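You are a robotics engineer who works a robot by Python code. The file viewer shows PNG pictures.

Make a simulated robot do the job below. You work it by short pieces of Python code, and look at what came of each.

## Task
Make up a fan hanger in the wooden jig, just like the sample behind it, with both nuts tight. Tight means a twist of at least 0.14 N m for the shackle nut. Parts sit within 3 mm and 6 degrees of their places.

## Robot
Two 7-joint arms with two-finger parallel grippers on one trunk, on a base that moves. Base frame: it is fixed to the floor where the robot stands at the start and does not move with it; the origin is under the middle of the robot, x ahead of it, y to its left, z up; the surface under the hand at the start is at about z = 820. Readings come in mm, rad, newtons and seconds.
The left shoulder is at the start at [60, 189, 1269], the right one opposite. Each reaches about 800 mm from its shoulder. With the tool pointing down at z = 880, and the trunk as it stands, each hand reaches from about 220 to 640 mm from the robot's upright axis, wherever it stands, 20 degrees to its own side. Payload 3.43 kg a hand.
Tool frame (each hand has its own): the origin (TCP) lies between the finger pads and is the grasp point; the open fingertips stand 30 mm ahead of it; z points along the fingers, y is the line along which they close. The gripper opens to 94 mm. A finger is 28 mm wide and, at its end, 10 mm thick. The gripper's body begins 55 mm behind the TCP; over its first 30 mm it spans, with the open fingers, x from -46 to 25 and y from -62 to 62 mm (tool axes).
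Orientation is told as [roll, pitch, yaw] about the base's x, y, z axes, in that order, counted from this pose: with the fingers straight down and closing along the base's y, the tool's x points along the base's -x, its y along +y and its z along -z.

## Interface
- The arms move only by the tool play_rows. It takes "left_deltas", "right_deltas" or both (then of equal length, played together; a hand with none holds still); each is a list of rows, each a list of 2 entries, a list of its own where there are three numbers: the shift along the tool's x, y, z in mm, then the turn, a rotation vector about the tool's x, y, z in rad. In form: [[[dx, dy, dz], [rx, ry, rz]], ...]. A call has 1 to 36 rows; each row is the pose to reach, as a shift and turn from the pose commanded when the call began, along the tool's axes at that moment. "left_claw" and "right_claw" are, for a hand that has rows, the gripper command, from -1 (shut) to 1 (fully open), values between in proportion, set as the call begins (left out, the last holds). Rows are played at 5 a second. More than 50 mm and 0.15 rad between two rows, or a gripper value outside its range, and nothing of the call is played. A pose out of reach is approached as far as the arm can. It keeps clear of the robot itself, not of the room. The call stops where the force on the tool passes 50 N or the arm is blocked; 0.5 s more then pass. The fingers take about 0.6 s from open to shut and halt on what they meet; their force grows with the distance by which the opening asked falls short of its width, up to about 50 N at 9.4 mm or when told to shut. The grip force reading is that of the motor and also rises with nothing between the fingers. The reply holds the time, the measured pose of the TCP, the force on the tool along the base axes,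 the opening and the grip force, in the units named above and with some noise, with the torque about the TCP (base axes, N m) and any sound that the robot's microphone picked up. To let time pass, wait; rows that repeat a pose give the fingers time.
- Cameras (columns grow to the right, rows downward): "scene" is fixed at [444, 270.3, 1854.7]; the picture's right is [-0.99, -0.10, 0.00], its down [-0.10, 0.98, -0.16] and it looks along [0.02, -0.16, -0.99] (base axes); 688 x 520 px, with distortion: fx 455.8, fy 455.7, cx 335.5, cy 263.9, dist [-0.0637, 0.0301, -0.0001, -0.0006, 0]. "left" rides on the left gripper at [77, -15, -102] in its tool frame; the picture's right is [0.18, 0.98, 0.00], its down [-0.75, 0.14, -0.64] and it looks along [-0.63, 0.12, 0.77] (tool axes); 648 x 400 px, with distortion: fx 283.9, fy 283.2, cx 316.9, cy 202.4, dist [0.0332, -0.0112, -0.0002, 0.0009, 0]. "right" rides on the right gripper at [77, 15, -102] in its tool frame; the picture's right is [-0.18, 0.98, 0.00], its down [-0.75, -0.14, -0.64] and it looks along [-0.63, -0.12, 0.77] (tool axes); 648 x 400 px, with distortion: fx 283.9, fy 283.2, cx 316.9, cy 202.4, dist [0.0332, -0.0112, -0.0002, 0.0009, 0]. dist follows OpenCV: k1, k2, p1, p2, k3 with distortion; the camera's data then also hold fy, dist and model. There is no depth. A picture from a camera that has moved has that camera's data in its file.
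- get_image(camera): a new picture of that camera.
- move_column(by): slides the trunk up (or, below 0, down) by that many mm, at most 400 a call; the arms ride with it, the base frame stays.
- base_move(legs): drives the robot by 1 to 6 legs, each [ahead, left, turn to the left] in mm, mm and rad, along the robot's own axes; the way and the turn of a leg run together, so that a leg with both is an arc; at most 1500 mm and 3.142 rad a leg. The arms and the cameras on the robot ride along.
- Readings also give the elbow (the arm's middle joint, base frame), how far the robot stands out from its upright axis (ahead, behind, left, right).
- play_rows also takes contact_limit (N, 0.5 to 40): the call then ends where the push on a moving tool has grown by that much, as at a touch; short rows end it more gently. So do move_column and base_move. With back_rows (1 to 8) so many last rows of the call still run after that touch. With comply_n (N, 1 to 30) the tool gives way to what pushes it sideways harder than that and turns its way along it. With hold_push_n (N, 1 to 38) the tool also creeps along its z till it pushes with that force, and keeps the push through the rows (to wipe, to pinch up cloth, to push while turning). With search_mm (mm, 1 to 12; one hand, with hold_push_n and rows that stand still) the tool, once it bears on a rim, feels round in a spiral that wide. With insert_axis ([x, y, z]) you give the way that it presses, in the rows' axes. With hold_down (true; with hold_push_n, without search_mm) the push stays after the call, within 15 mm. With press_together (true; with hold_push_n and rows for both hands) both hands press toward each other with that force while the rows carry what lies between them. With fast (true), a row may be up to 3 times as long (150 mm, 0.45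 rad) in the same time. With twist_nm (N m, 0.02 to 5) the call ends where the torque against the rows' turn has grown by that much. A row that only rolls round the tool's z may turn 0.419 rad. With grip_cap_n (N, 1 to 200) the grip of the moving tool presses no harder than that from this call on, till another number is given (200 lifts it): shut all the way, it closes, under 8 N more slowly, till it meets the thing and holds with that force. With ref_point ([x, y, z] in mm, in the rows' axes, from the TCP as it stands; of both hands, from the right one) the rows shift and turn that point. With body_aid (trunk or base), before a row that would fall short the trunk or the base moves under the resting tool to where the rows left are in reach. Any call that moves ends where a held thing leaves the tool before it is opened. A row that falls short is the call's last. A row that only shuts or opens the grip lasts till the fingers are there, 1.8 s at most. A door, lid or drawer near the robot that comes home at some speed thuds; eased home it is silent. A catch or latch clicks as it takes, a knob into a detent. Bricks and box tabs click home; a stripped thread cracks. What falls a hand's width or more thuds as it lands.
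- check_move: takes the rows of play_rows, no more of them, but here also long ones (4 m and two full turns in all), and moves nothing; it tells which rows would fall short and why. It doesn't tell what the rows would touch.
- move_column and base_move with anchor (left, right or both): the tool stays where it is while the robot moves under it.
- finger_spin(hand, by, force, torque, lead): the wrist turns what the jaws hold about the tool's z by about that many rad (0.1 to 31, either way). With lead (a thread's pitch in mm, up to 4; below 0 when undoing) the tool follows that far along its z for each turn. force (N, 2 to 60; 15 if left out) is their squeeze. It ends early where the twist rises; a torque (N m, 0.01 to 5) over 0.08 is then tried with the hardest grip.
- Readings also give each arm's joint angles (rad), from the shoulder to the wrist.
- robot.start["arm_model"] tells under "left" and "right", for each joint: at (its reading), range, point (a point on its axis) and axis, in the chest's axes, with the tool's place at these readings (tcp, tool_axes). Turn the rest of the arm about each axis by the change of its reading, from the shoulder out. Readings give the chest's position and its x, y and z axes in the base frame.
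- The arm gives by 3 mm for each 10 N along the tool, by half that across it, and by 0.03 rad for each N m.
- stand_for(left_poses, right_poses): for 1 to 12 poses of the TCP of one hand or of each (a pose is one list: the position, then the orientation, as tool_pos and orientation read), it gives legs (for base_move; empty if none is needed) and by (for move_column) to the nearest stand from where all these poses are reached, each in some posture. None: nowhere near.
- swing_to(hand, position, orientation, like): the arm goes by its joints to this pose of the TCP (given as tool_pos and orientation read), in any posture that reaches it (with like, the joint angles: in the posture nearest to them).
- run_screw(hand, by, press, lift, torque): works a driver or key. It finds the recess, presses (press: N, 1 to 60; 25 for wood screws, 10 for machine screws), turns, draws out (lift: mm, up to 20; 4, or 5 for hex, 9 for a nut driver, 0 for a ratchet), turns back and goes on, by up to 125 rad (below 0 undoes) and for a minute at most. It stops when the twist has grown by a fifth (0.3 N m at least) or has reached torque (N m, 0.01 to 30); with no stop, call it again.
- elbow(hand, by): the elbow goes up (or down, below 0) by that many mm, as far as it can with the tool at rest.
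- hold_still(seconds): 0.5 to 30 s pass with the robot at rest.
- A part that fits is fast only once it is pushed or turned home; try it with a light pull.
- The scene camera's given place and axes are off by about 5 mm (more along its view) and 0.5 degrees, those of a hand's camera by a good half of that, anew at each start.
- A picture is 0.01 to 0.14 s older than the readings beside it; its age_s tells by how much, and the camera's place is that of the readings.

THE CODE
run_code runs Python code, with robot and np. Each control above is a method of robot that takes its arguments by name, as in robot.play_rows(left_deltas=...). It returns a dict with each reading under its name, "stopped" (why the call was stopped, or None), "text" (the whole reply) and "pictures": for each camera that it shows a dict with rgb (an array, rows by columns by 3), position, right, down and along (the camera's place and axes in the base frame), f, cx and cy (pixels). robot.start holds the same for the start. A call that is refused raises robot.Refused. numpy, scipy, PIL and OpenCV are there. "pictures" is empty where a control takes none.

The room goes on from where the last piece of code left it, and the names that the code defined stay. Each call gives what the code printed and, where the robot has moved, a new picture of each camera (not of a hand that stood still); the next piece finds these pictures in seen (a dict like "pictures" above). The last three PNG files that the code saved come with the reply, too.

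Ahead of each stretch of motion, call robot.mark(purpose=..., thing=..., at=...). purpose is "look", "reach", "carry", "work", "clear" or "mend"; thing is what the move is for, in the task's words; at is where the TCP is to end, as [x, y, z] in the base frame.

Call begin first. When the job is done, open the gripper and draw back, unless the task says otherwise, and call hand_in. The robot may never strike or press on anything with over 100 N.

Request:
begin()

```text
The code runs in /workdir/runs/start0.
time_s: 0.0
left_tool_pos: [326.4, 429.8, 1089.4]
left_orientation: [-0.002, 0.004, -0.001]
left_ft_force: [0.5, 0.0, 0.8]
left_ft_torque: [-0.01, 0.01, 0.0]
left_finger_gap: 94.0
left_grip_force: 0.1
left_joint angles: [0.735, 0.353, 0.405, 1.847, 0.0, 0.538, -0.735]
left_elbow: [200.6, 316.4, 1512.5]
right_tool_pos: [329.1, -119.7, 1178.5]
right_orientation: [0.0, 0.002, 0.0]
right_ft_force: [0.8, 0.9, -0.6]
right_ft_torque: [-0.05, -0.01, 0.02]
right_finger_gap: 94.0
right_grip_force: 0.1
right_joint angles: [-0.251, 0.026, 0.237, 2.196, 0.0, 0.682, 0.251]
right_elbow: [137.0, -165.8, 1573.0]
trunk travel left (down, up): [-841.0, 149.0]
robot x, y, heading: [1.5, 0.8, -0.001]
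stands out: [381.0, 230.0, 491.0, 268.0]
chest position: [1.5, 0.4, 1269.6]
chest axes: [[1.0, 0.0, -0.0009], [0.0, 1.0, -0.0009], [0.0009, 0.0009, 1.0]]
at 0 s; pictures: scene, right, left
```

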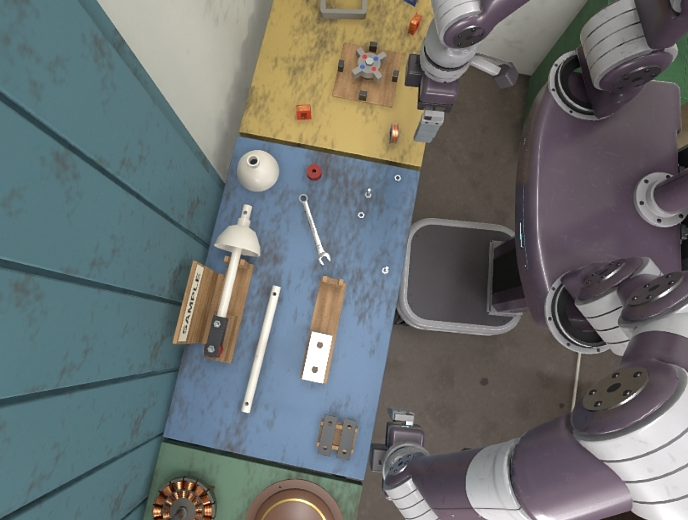

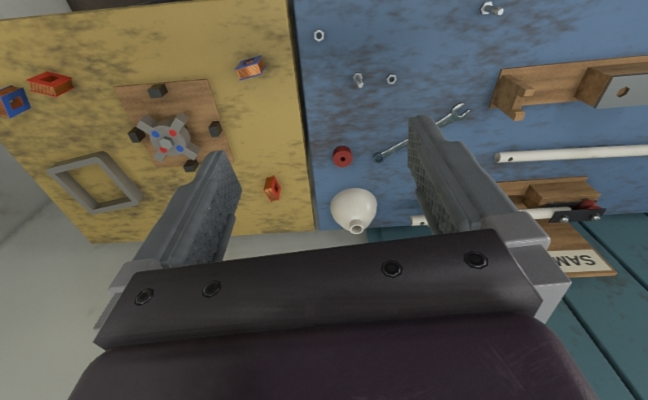

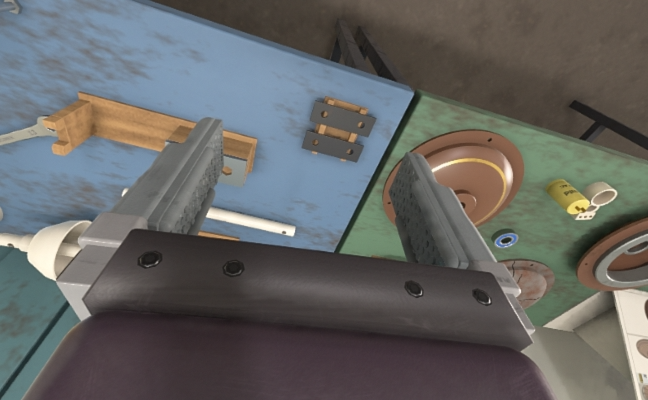

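```python
import cv2, os
from PIL import Image
print(robot.start.keys())
print(robot.start['arm_model'])
P=robot.start['pictures']
for k,v in P.items():
    print(k,{a:(b if a!='rgb' else b.shape) for a,b in v.items()})
def crop(img,box,scale,name):
    x0,y0,x1,y1=box
    im=Image.fromarray(img).crop(box).resize((int((x1-x0)*scale),int((y1-y0)*scale)),Image.BICUBIC)
    im.save(name)
crop(P['scene']['rgb'],(160,130,430,490),3.5,'a.png')
crop(P['scene']['rgb'],(165,190,300,380),7,'b.png')
crop(P['right']['rgb'],(300,0,648,290),4,'c.png')
```

```text
dict_keys(['stopped', 'text', 'time_s', 'left_tool_pos', 'left_orientation', 'left_ft_force', 'left_ft_torque', 'left_finger_gap', 'left_grip_force', 'left_joint angles', 'left_elbow', 'right_tool_pos', 'right_orientation', 'right_ft_force', 'right_ft_torque', 'right_finger_gap', 'right_grip_force', 'right_joint angles', 'right_elbow', 'trunk travel left (down, up)', 'robot x, y, heading', 'stands out', 'chest position', 'chest axes', 'pictures', 'arm_model'])
{'left': {'at': [0.73426, 0.35291, 0.40492, 1.84708, 0.0, 0.53686, -0.73426], 'range': [[-2.25147, 2.25147], [-0.31416, 2.70526], [-0.45379, 1.65806], [0.03491, 2.56563], [-2.86234, 2.86234], [-2.00713, 0.95993], [-3.00197, 3.00197]], 'point': [[58.9, 187.8, -99.4], [58.8, 187.7, 0.6], [99.4, 224.3, 149.7], [199.0, 314.3, 241.3], [254.0, 363.9, 184.8], [324.0, 427.1, 26.8], [324.1, 427.1, -43.2]], 'axis': [[-0.0009, -0.0009, 1.0], [-0.67, 0.7424, 0.0], [-0.67, 0.7424, 0.0], [-0.67, 0.7424, 0.0], [-0.3804, -0.3434, 0.8587], [-0.67, 0.7424, 0.0], [-0.0009, -0.0008, 1.0]], 'slides': [False, False, False, False, False, False, False], 'tcp': [324.2, 427.3, -178.2], 'tool_axes': [[-1.0, 0.0, -0.0009], [0.0, 1.0, 0.0008], [0.0009, 0.0008, -1.0]]}, 'right': {'at': [-0.2515, 0.02653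, 0.23684, 2.1958, 0.0, 0.68225, 0.25133], 'range': [[-2.25147, 2.25147], [-0.31416, 2.70526], [-0.45379, 1.65806], [0.03491, 2.56563], [-2.86234, 2.86234], [-2.00713, 0.95993], [-3.00197, 3.00197]], 'point': [[58.9, -189.9, -99.7], [58.8, -189.9, 0.3], [62.8, -189.0, 159.0], [135.1, -170.5, 303.3], [214.1, -150.2, 258.1], [326.5, -121.2, 115.5], [326.6, -121.2, 45.5]], 'axis': [[0.0009, 0.0009, -1.0], [-0.2488, 0.9686, 0.0006], [-0.2488, 0.9686, 0.0006], [-0.2488, 0.9686, 0.0006], [0.6115, 0.1576, -0.7754], [-0.2488, 0.9686, 0.0006], [0.001, 0.0009, -1.0]], 'slides': [False, False, False, False, False, False, False], 'tcp': [326.7, -121.1, -89.5], 'tool_axes': [[-1.0, 0.0, -0.001], [0.0, 1.0, 0.0009], [0.001, 0.0009, -1.0]]}}
scene {'position': array([ 444. ,  270.3, 1854.7]), 'right': array([-0.9946, -0.1036,  0.    ]), 'down': array([-0.1022,  0.9813, -0.1629]), 'along': array([ 0.0169, -0.162 , -0.9866]), 'f': 455.8, 'cx': 335.5, 'cy': 263.9, 'fy': 455.7, 'dist': array([-0.0637,  0.0301, -0.0001, -0.0006,  0.    ]), 'model': 'radial', 'age_s': 0.105, 'rgb': (520, 688, 3)}
right {'position': array([ 251.5, -104.6, 1279.5]), 'right': array([ 0.1852,  0.9827, -0.0014]), 'down': array([ 0.7544, -0.1412,  0.6411]), 'along': array([ 0.6298, -0.1197, -0.7676]), 'f': 283.9, 'cx': 316.9, 'cy': 202.4, 'fy': 283.2, 'dist': array([ 0.0332, -0.0112, -0.0002,  0.0009,  0.    ]), 'model': 'radial', 'age_s': 0.106, 'rgb': (400, 648, 3)}
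left {'position': array([ 248.7,  414.3, 1192.1]), 'right': array([-0.183 ,  0.9831, -0.0012]), 'down': array([0.7541, 0.1411, 0.6413]), 'along': array([ 0.6307,  0.1164, -0.7672]), 'f': 283.9, 'cx': 316.9, 'cy': 202.4, 'fy': 283.2, 'dist': array([ 0.0332, -0.0112, -0.0002,  0.0009,  0.    ]), 'model': 'radial', 'age_s': 0.129, 'rgb': (400, 648, 3)}
at 0 s; pictures: a.png, b.png, c.png
```

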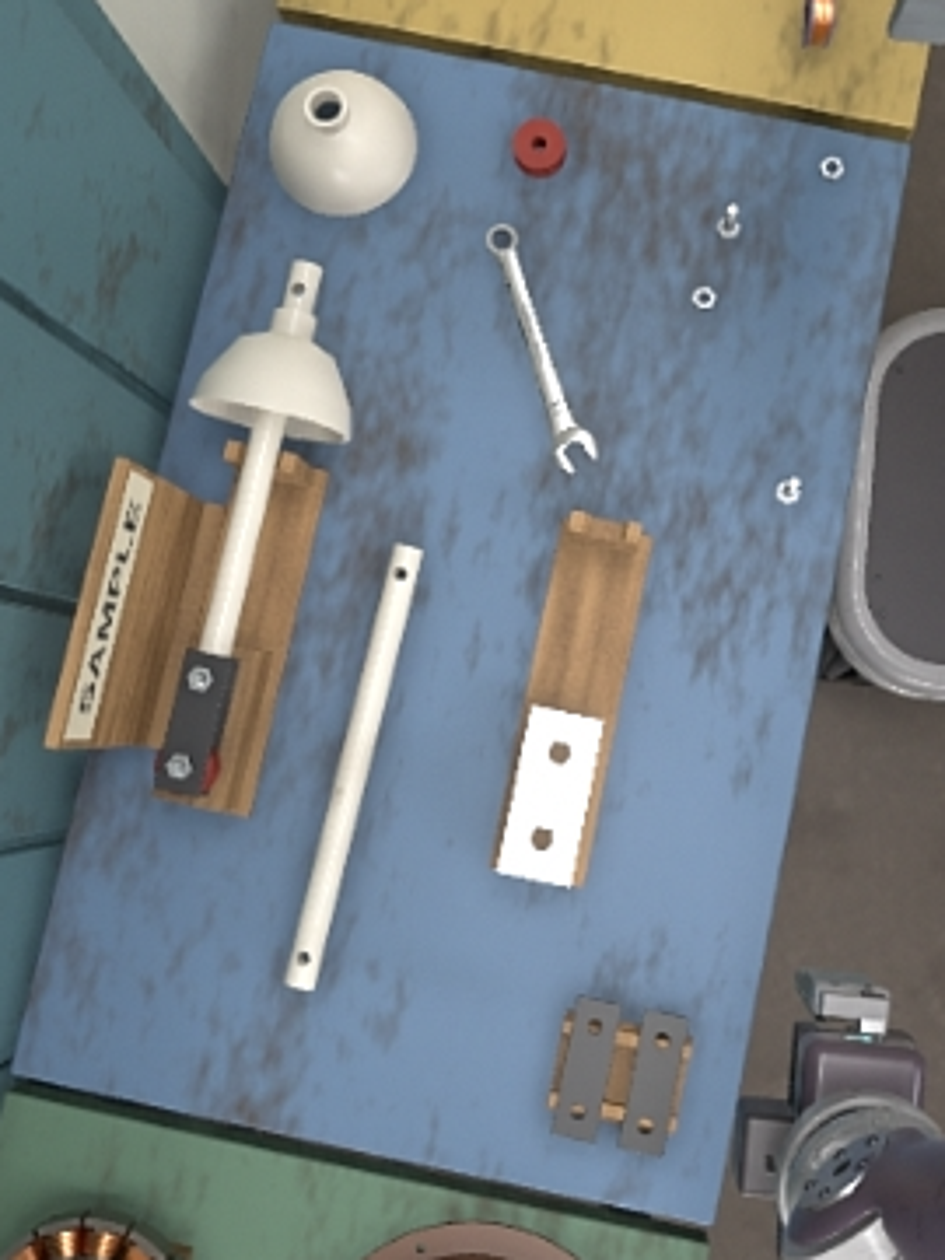

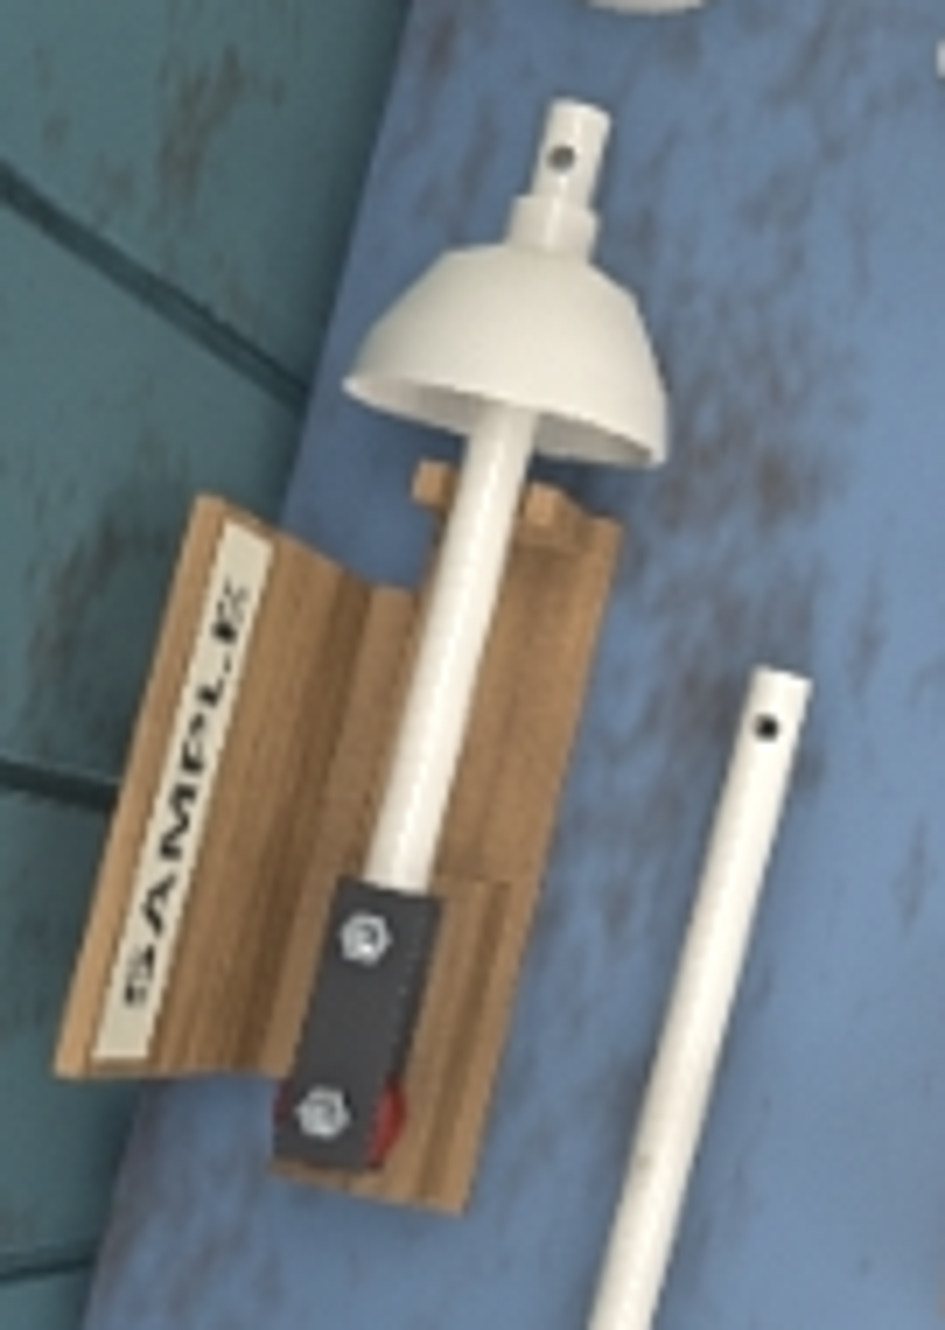

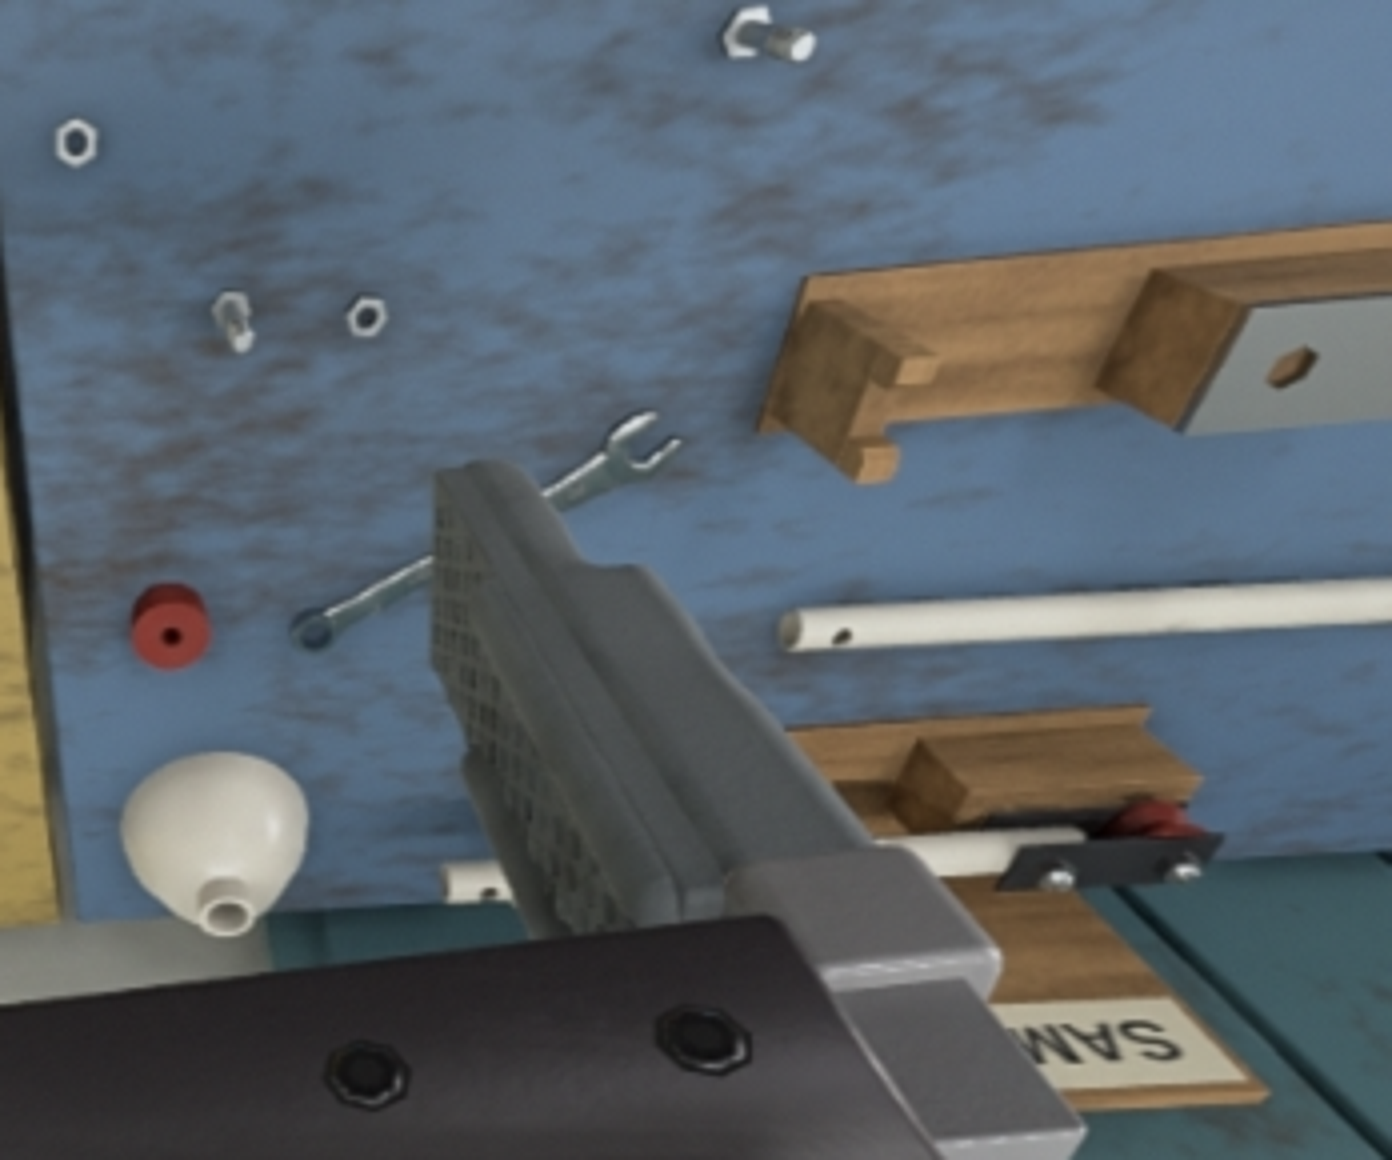

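```python
from scipy.spatial.transform import Rotation as Rot
def snap(cam,n=6):
    ims=[];ps=[]
    for i in range(n):
        r=robot.get_image(camera=cam); p=r['pictures'][cam]; ims.append(p['rgb'].astype(np.float32)); ps.append(p)
    q=dict(ps[-1]); q['rgb']=np.clip(np.mean(ims,0)+.5,0,255).astype(np.uint8)
    for k in ['position','right','down','along']:
        q[k]=np.mean([p[k] for p in ps],0)
    q['sd']=float(np.std(ims,0).mean())
    q['r']=r
    return q
S0=snap('scene',8);R0=snap('right',8);L0=snap('left',8)
print(S0['sd'],R0['sd'],L0['sd'])
print(L0['r']['text'])
def crop(img,box,scale,name,grid=0):
    x0,y0,x1,y1=box
    im=np.array(Image.fromarray(img).crop(box).resize((int((x1-x0)*scale),int((y1-y0)*scale)),Image.LANCZOS))
    if grid:
        for x in range((x0//grid+1)*grid,x1,grid):
            X=int((x-x0+.5)*scale); cv2.line(im,(X,0),(X,10),(255,255,0),1); cv2.putText(im,str(x),(X-12,22),0,0.4,(255,255,0),1)
        for y in range((y0//grid+1)*grid,y1,grid):
            Y=int((y-y0+.5)*scale); cv2.line(im,(0,Y),(10,Y),(255,255,0),1); cv2.putText(im,str(y),(12,Y+4),0,0.4,(255,255,0),1)
    if name: Image.fromarray(im).save(name)
    return im
crop(S0['rgb'],(290,260,410,470),6,'a.png',10)
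crop(L0['rgb'],(0,60,400,290),3.5,'b.png',20)
crop(R0['rgb'],(480,40,648,240),7,'c.png',10)
```

```text
0.7152693271636963 4.101798057556152 4.535343170166016
taken
at 0 s; pictures: a.png, b.png, c.png
```

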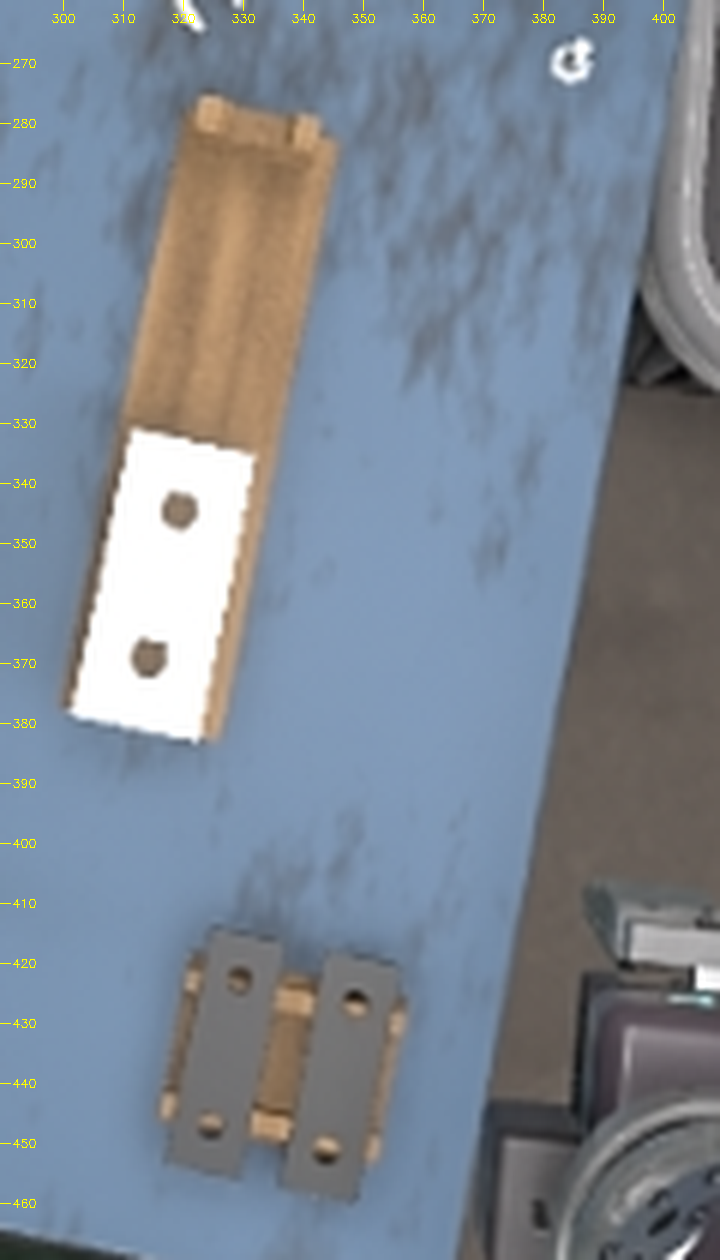

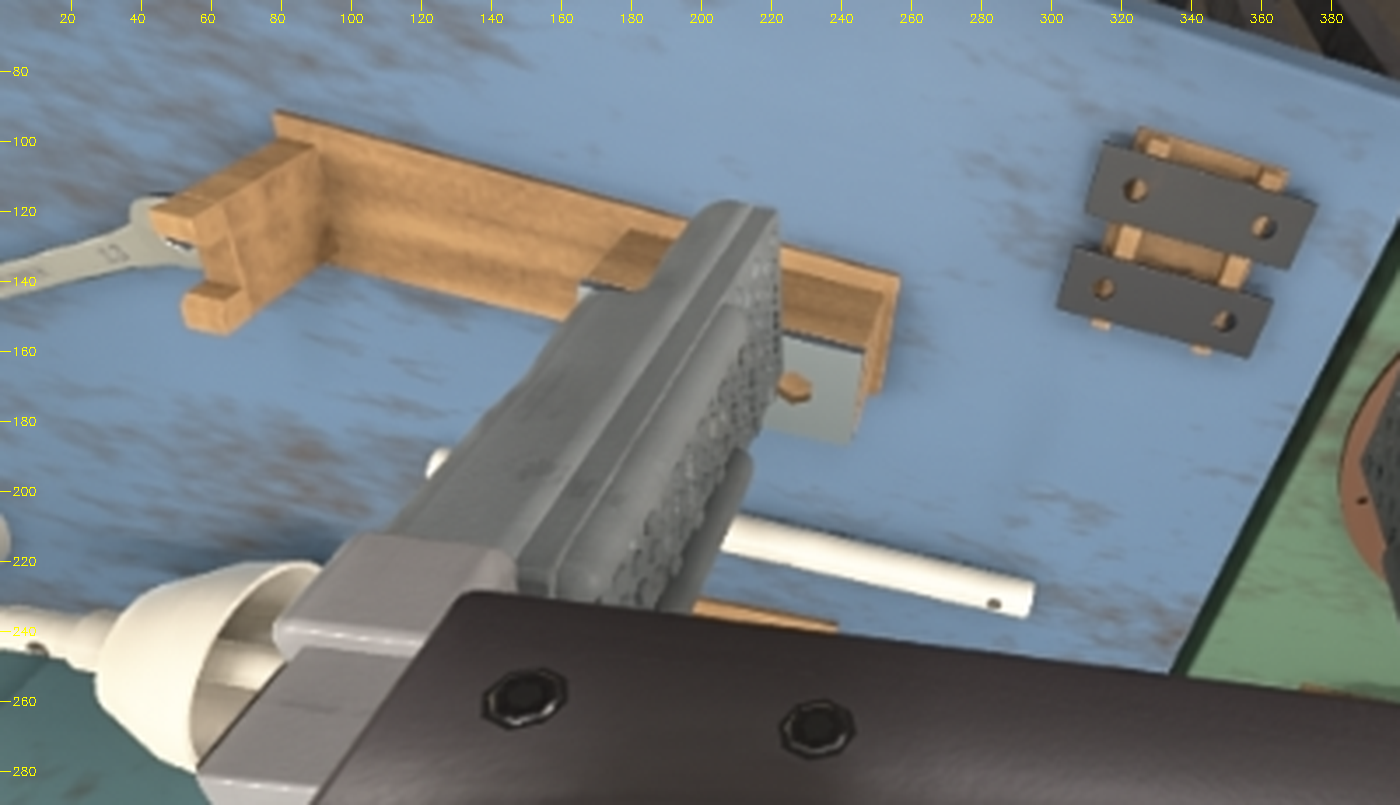

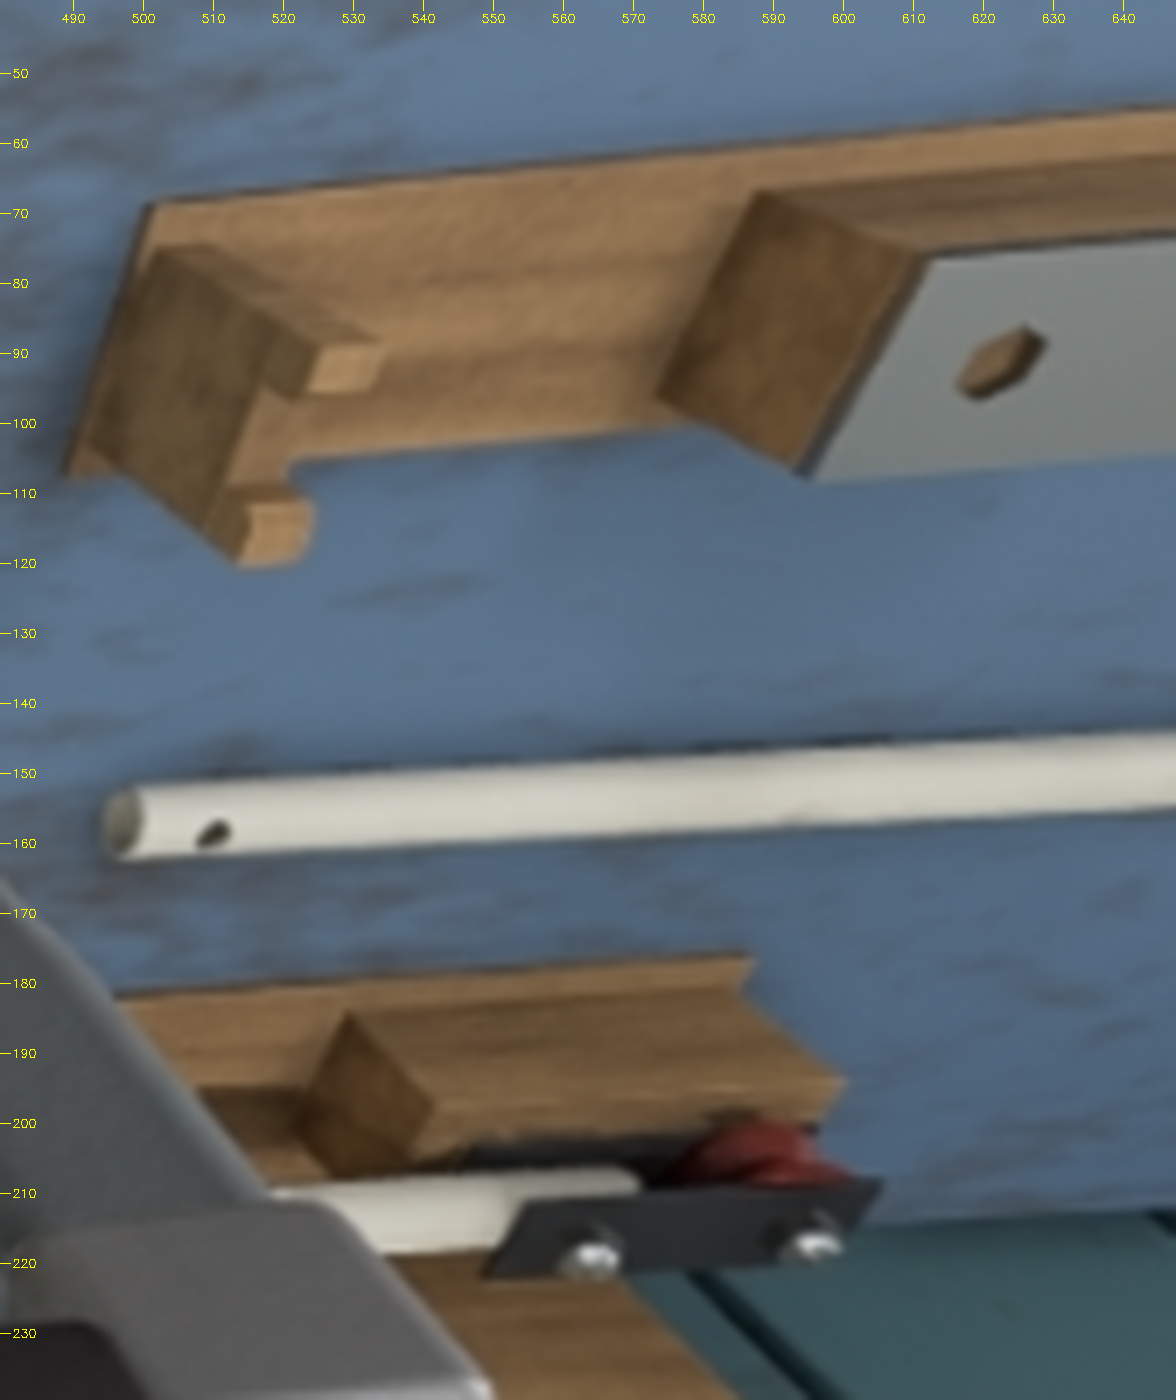

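```python
def KD(p): return np.array([[p['f'],0,p['cx']],[0,p['fy'],p['cy']],[0,0,1.]]),np.array(p['dist'],float)
def Rc(p):
    M=np.array([p['right'],p['down'],p['along']]).T
    U,s,V=np.linalg.svd(M); return U@V
def ray(p,u,v):
    K,D=KD(p); x=cv2.undistortPointsIter(np.array([[[u,v]]],float),K,D,None,None,(3,50,1e-9))[0,0]
    d=Rc(p)@np.array([x[0],x[1],1]); return np.array(p['position']),d/np.linalg.norm(d)
def proj(p,X):
    X=np.atleast_2d(np.array(X,float)); K,D=KD(p); Y=(X-p['position'])@Rc(p)
    return cv2.projectPoints(Y,np.zeros(3),np.zeros(3),K,D)[0][:,0]
def onz(p,u,v,z):
    o,d=ray(p,u,v); return o+d*(z-o[2])/d[2]
def tri(obs):
    A=np.zeros((3,3));b=np.zeros(3);rs=[]
    for p,u,v in obs:
        o,d=ray(p,u,v);M=np.eye(3)-np.outer(d,d);A+=M;b+=M@o;rs.append((o,M))
    X=np.linalg.solve(A,b); return X.round(1),[round(float(np.linalg.norm(M@(X-o))),1) for o,M in rs]
np.set_printoptions(suppress=True,precision=3,linewidth=150)
crop(S0['rgb'],(290,150,410,285),9,'a.png',10)
crop(R0['rgb'],(300,0,520,130),7,'b.png',10)
crop(R0['rgb'],(310,130,440,245),9,'c.png',10)
```

```text
at 0 s; pictures: a.png, b.png, c.png
```

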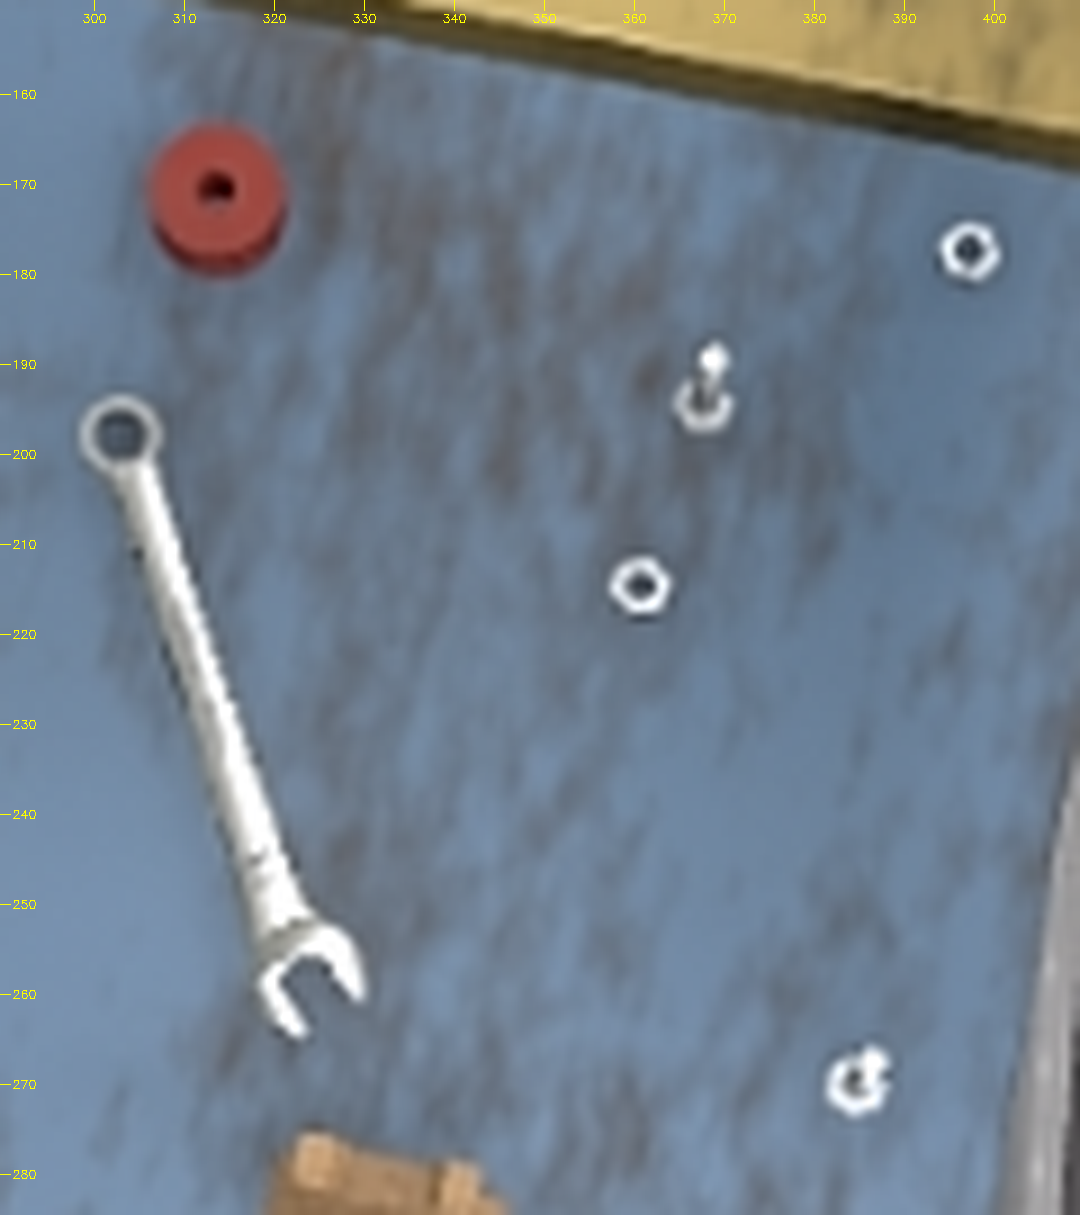

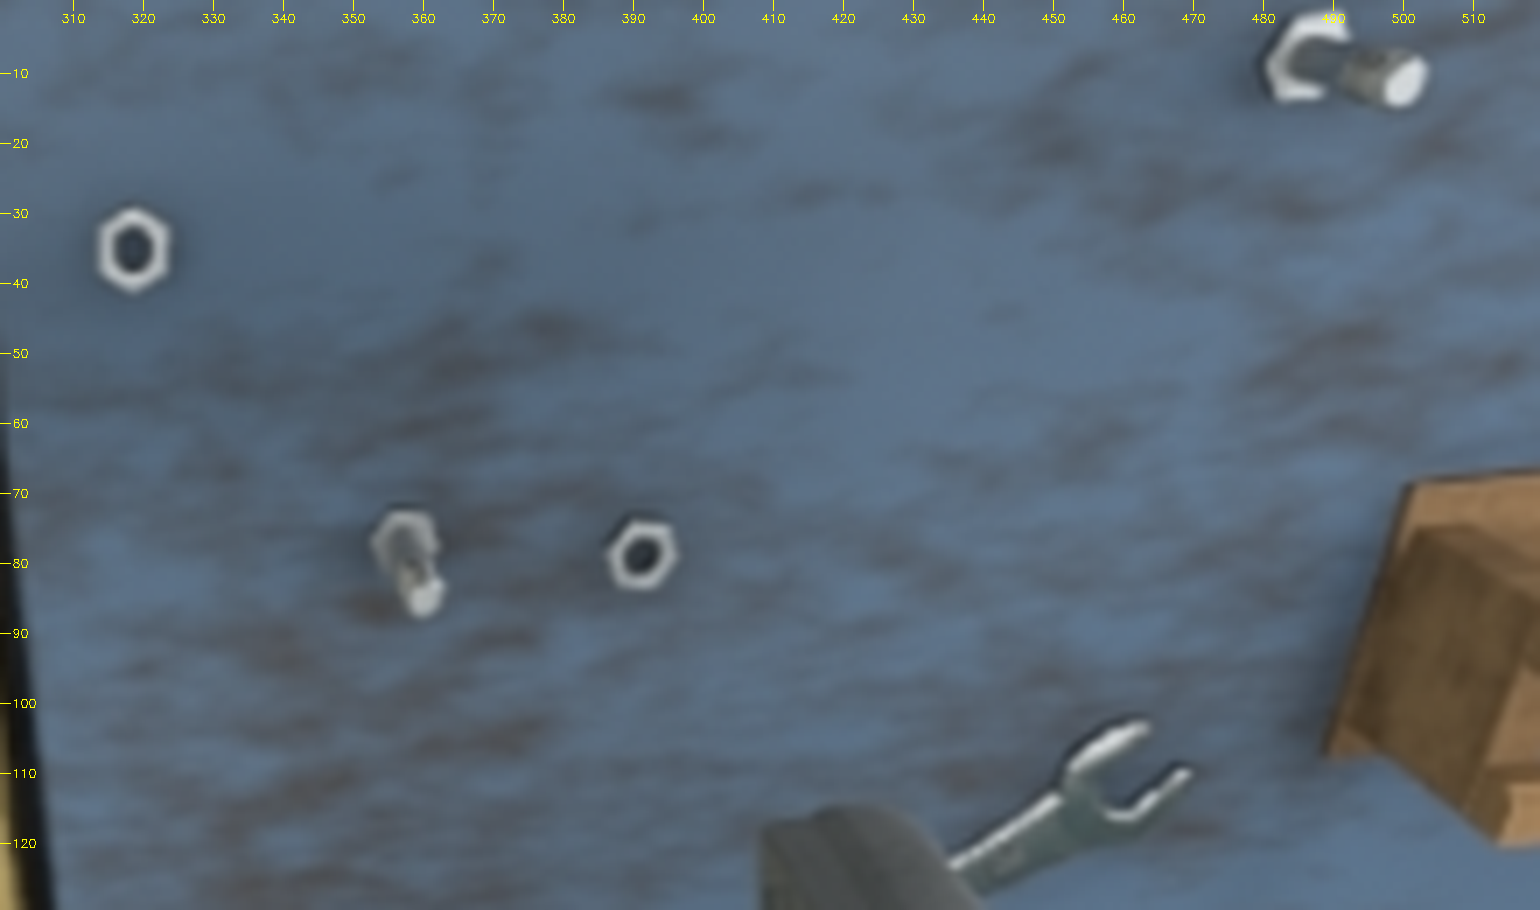

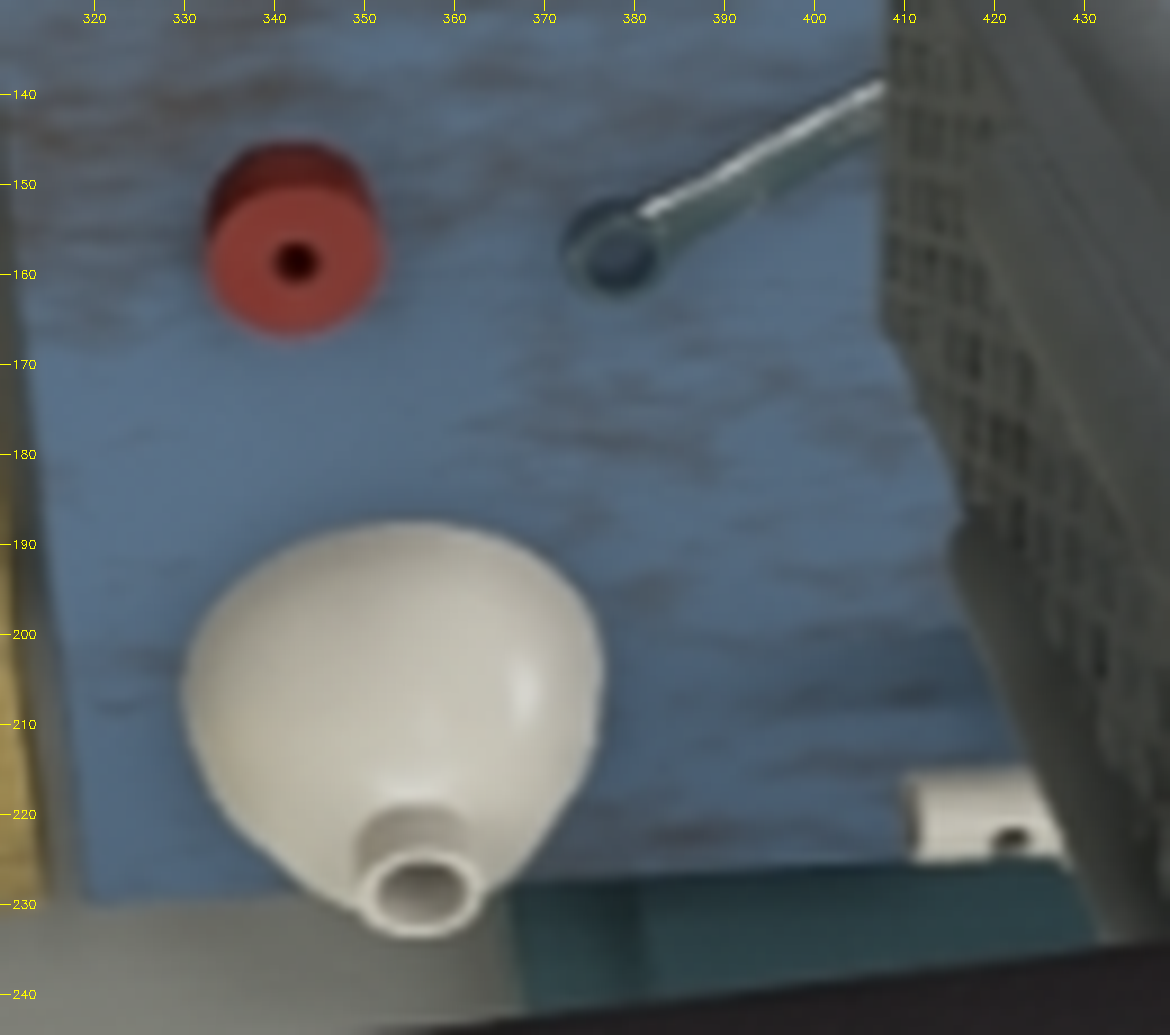

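```python
def c2p(box,scale,X,Y): return (box[0]+X/scale-.5, box[1]+Y/scale-.5)
sa=lambda X,Y:(S0,)+c2p((290,150),9,X,Y)
sb=lambda X,Y:(S0,)+c2p((290,260),6,X,Y)
sc=lambda X,Y:(S0,)+c2p((160,130),3.5,X,Y)
sd=lambda X,Y:(S0,)+c2p((165,190),7,X,Y)
ra=lambda X,Y:(R0,)+c2p((300,0),7,X,Y)
rb=lambda X,Y:(R0,)+c2p((310,130),9,X,Y)
rc=lambda X,Y:(R0,)+c2p((480,40),7,X,Y)
la=lambda X,Y:(L0,)+c2p((0,60),3.5,X,Y)
OB={
'nutA':[sa(969,250),ra(134,250)],
'nutB':[sa(641,585),ra(642,555)],
'boltA_top':[sa(714,358),ra(425,598)],
'boltA_head':[sa(704,403),ra(404,544)],
'boltB_top':[sa(873,1061),ra(1405,82)],
'boltB_head':[sa(856,1085),ra(1308,56)],
'bobbin':[sa(216,188),rb(295,261)],
'canopy_top':[sc(326,107),rb(420,892)],
'pocket1':[sb(180,510),rc(1001,363)],
'pocket2':[sb(149,658),la(793,387)],
'pl1a':[sb(239,980),la(1103,288)],
'pl1b':[sb(210,1127),la(1224,321)],
'pl2a':[sb(355,1002),la(1135,189)],
'pl2b':[sb(326,1150),la(1264,227)],
'rodhole_a':[sd(767,727),rc(213,834)],
'rodhole_b':[sc(304,958),la(994,603)],
's_hole':[sd(562,156),rb(1012,838),la(37,648)],
's_nut1':[sd(364,938),rc(596,1255)],
's_nut2':[sd(322,1112),rc(819,1243)],
'post_near':[sb(306,128),rc(345,367),la(174,217)],
'post_far':[sb(210,110),rc(277,535),la(208,316)],
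'jigc1':[sb(256,454),rc(930,260)],
'jigc2':[sb(133,428),rc(808,481)],
'jigc3':[sb(197,742),la(864,352)],
'jigc4':[sb(70,712),la(851,443)],
'ring':[sa(121,435),rb(613,255)],
}
for k,o in OB.items(): print(k,*tri(o))
print(robot.start['text'])
```

```text
nutA [ 332.7 -120.6  817.3] [5.3, 5.3]
nutB [411.2 -20.4 816.4] [4.8, 4.8]
boltA_top [399.3 -71.6 851.7] [5.0, 5.0]
boltA_head [399.4 -71.9 814.5] [4.9, 4.9]
boltB_top [343.6 104.3 856.5] [4.5, 4.5]
boltB_head [343.7 104.6 818.3] [4.5, 4.5]
bobbin [ 534.3 -113.8  822.7] [5.0, 5.0]
canopy_top [ 671.6 -106.3  872.4] [4.1, 4.1]
pocket1 [473.5 287.2 865.7] [3.8, 3.8]
pocket2 [480.7 335.2 871. ] [2.8, 2.8]
pl1a [438.1 448.4 829.8] [2.7, 2.7]
pl1b [443.5 500.4 829.7] [2.9, 2.9]
pl2a [395.6 452.5 829.1] [2.2, 2.2]
pl2b [401.2 504.8 828.7] [2.4, 2.4]
rodhole_a [589.5 185.9 826.7] [4.4, 4.4]
rodhole_b [621.8 425.2 835.3] [3.1, 3.1]
s_hole [663.3  17.9 892.3] [6.3, 7.0, 4.5]
s_nut1 [692.3 267.6 894.8] [4.4, 4.4]
s_nut2 [697.  320.  895.8] [4.6, 4.6]
post_near [440.5 147.1 886.3] [5.6, 4.5, 2.4]
post_far [475.6 144.2 886.1] [5.3, 5.6, 2.1]
jigc1 [448.8 264.5 865.7] [3.5, 3.5]
jigc2 [493.3 260.3 865.3] [4.0, 4.0]
jigc3 [460.7 361.9 869.9] [3.3, 3.3]
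jigc4 [506.7 356.9 867.1] [2.9, 2.9]
ring [552.4 -47.6 811.3] [4.8, 4.8]
time_s: 0.0
left_tool_pos: [326.4, 429.8, 1089.4]
left_orientation: [-0.002, 0.004, -0.001]
left_ft_force: [0.5, 0.0, 0.8]
left_ft_torque: [-0.01, 0.01, 0.0]
left_finger_gap: 94.0
left_grip_force: 0.1
left_joint angles: [0.735, 0.353, 0.405, 1.847, 0.0, 0.538, -0.735]
left_elbow: [200.6, 316.4, 1512.5]
right_tool_pos: [329.1, -119.7, 1178.5]
right_orientation: [0.0, 0.002, 0.0]
right_ft_force: [0.8, 0.9, -0.6]
right_ft_torque: [-0.05, -0.01, 0.02]
right_finger_gap: 94.0
right_grip_force: 0.1
right_joint angles: [-0.251, 0.026, 0.237, 2.196, 0.0, 0.682, 0.251]
right_elbow: [137.0, -165.8, 1573.0]
trunk travel left (down, up): [-841.0, 149.0]
robot x, y, heading: [1.5, 0.8, -0.001]
stands out: [381.0, 230.0, 491.0, 268.0]
chest position: [1.5, 0.4, 1269.6]
chest axes: [[1.0, 0.0, -0.0009], [0.0, 1.0, -0.0009], [0.0009, 0.0009, 1.0]]
at 0 s; pictures: none, as the robot has not moved
```

```python
for i in range(4):
    r=robot.get_image(camera='right'); p=r['pictures']['right']; print(list(r.keys()),p['position'],p['right'],p['along'],p['age_s'])
R00=np.diag([-1.,1,-1])
def ori2R(o): return Rot.from_euler('xyz',o).as_matrix()@R00
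def R2ori(R): return Rot.from_matrix(R@R00.T).as_euler('xyz')
AM=robot.start['arm_model']
def fk(hand,q,full=False):
    m=AM[hand]; R=np.eye(3); t=np.zeros(3); pts=[]
    for i in range(7):
        a=np.array(m['axis'][i]);a/=np.linalg.norm(a);p=np.array(m['point'][i]); pts.append(R@p+t)
        Ri=Rot.from_rotvec(a*(q[i]-m['at'][i])).as_matrix(); t=t+R@(p-Ri@p); R=R@Ri
    out=(R@np.array(m['tcp'])+t, R@np.array(m['tool_axes']).T)
    return out+(np.array(pts),) if full else out
from scipy.optimize import least_squares
def ik(hand,P,R,chest,q0=None):
    m=AM[hand]; lo,hi=np.array(m['range']).T; q0=np.array(m['at'] if q0 is None else q0)
    def f(q):
        p,r=fk(hand,q); return np.r_[p+chest-P,200*Rot.from_matrix(r@R.T).as_rotvec(),1.0*(q-q0)]
    s=least_squares(f,np.clip(q0,lo+.051,hi-.051),bounds=(lo+.05,hi-.05)); return s.x,np.linalg.norm(s.fun[:6])
def Rzx(z,x):
    z=np.array(z,float);z/=np.linalg.norm(z);x=np.array(x,float);x=x-z*(x@z);x/=np.linalg.norm(x);return np.array([x,np.cross(z,x),z]).T
Z=np.array([0,0,1.]); jy=np.array([.11,.994,0])
a=np.radians(35); jp=np.array([-.8,.6,0])
Rpick=Rzx(-Z*np.cos(a)-jp*np.sin(a),jp); Rplace=Rzx(jy*np.cos(a)-Z*np.sin(a),Z)
Rd=ori2R([0,0,-.11])
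RP=[((333,-121,850),Rd),((344,104,870),Rd),((344,104,960),Rd),((534,-114,850),Rd),((481,335,905),Rd),((481,335,980),Rd),(np.array([672,-106,870])-30*Rpick[:,2],Rpick),(np.array([672,-106,940])-30*Rpick[:,2],Rpick),(np.array([435,-65,881])-30*Rplace[:,2],Rplace),(np.array([446,40,881])-30*Rplace[:,2],Rplace)]
LP=[((441,474,855),Rd),((398,479,855),Rd),((398,479,960),Rd),((609,325,850),Rd),((463,185,900),Rd),((463,185,960),Rd),((477,310,900),Rd)]
print(robot.stand_for(left_poses=[list(map(float,p))+R2ori(R).tolist() for p,R in LP],right_poses=[list(map(float,p))+R2ori(R).tolist() for p,R in RP])['text'])
for ch in [(60,200,1269),(70,210,1269)]:
    print(ch)
    for h,PP in (('right',RP),('left',LP)):
        for p,R in PP: print(h,np.array(p),*ik(h,np.array(p),R,np.array(ch)))
print(onz(L0,343,22,0),onz(L0,335,60,0),onz(L0,360,28,0),onz(S0,398,320,0))
```

```text
['stopped', 'text', 'taken', 'pictures'] [ 251.5 -104.6 1279.5] [ 0.185  0.983 -0.001] [ 0.63  -0.12  -0.768] 0.106
['stopped', 'text', 'taken', 'pictures'] [ 251.5 -104.6 1279.5] [ 0.185  0.983 -0.001] [ 0.63  -0.12  -0.768] 0.106
['stopped', 'text', 'taken', 'pictures'] [ 251.5 -104.6 1279.5] [ 0.185  0.983 -0.001] [ 0.63  -0.12  -0.768] 0.106
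['stopped', 'text', 'taken', 'pictures'] [ 251.5 -104.6 1279.5] [ 0.185  0.983 -0.001] [ 0.63  -0.12  -0.768] 0.106
legs: [[75.0, 225.0, 0.0]]
by: -100.0
(60, 200, 1269)
right [ 333 -121  850] [ 0.55   0.905  0.709  1.769  0.005 -0.241 -0.445] 0.013961132418368662
right [344 104 870] [-0.395  0.817  0.74   1.827  0.002 -0.241  0.503] 0.010025025058502389
right [344 104 960] [-0.395  0.487  0.698  2.05   0.006 -0.092  0.499] 0.014058002889313513
right [ 534 -114  850] [ 0.291  1.243  0.246  1.316 -0.003  0.336 -0.178] 0.012686671684750538
right [481 335 905] [-0.731  1.234  0.137  1.205 -0.     0.566  0.841] 0.015585957786032358
right [481 335 980] [-0.731  1.033  0.143  1.321 -0.     0.646  0.841] 0.013503223722577336
right [658.234 -95.676 894.575] [ 0.079  1.34   0.037  1.396  1.098 -0.353 -0.594] 0.05445465299157604
right [658.234 -95.676 964.575] [ 0.079  1.151  0.013  1.557  1.234 -0.332 -0.739] 0.06562923372129667
right [432.297 -89.426 898.207] [ 0.719  1.482 -0.213  1.787  0.95   0.91   0.064] 21.799843728355906
right [443.297  15.574 898.207] [ 0.477  1.493 -0.206  1.903  1.245  0.91  -0.061] 6.80960992503958
left [441 474 855] [ 0.261  1.034  0.451  1.653  0.158  0.005 -0.53 ] 0.048596521059294226
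left [398 479 855] [ 0.315  0.887  0.704  1.633 -0.005 -0.081 -0.42 ] 0.01822908184199244
left [398 479 960] [ 0.316  0.537  0.657  1.884  0.009  0.066 -0.435] 0.0249541169739515
left [609 325 850] [-0.128  1.401  0.179  0.972  0.002  0.59   0.016] 0.018992470546611226
left [463 185 900] [-0.533  0.944  0.459  1.456  0.005  0.282  0.418] 0.02751789858748059
left [463 185 960] [-0.533  0.77   0.449  1.562  0.004  0.361  0.419] 0.023128158725370024
left [477 310 900] [-0.214  0.869  0.534  1.558  0.006  0.182  0.098] 0.02827523738856045
(70, 210, 1269)
right [ 333 -121  850] [ 0.605  0.901  0.718  1.773  0.005 -0.25  -0.5  ] 0.014362891519839537
right [344 104 870] [-0.372  0.799  0.779  1.844  0.002 -0.279  0.48 ] 0.0102806422007583
right [344 104 960] [-0.372  0.462  0.733  2.075  0.004 -0.127  0.478] 0.011128287337826238
right [ 534 -114  850] [ 0.32   1.226  0.262  1.341 -0.004  0.313 -0.206] 0.013118977063793216
right [481 335 905] [-0.73   1.187  0.173  1.271 -0.     0.513  0.839] 0.014120062531725222
right [481 335 980] [-0.73   0.986  0.174  1.385 -0.     0.598  0.839] 0.012320306755192436
right [658.234 -95.676 894.575] [ 0.104  1.308  0.074  1.423  0.989 -0.361 -0.502] 0.045450429301075804
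right [658.234 -95.676 964.575] [ 0.104  1.122  0.042  1.587  1.121 -0.334 -0.642] 0.05672100036909844
right [432.297 -89.426 898.207] [ 0.755  1.482 -0.213  1.792  0.916  0.91   0.058] 21.952165013084105
right [443.297  15.574 898.207] [ 0.519  1.495 -0.205  1.913  1.21   0.91  -0.074] 5.501106248597306
left [441 474 855] [ 0.239  0.929  0.641  1.57   0.193  0.003 -0.542] 0.005593330563463796
left [398 479 855] [ 0.293  0.867  0.736  1.657 -0.004 -0.118 -0.399] 0.013358689747732274
left [398 479 960] [ 0.293  0.575  0.581  1.982  0.156  0.004 -0.559] 0.02526019383245582
left [609 325 850] [-0.151  1.366  0.208  1.016  0.002  0.553  0.039] 0.0178394576580699
left [463 185 900] [-0.567  0.936  0.467  1.467  0.005  0.272  0.453] 0.029125896127066817
left [463 185 960] [-0.567  0.762  0.456  1.573  0.004  0.352  0.454] 0.024281355202382667
left [477 310 900] [-0.247  0.853  0.549  1.58   0.007  0.16   0.13 ] 0.03269856694484908
[390.73  532.964   0.   ] [515.158 532.715   0.   ] [397.375 597.288   0.   ] [199.998 168.673   0.   ]
at 0 s; pictures: scene
```

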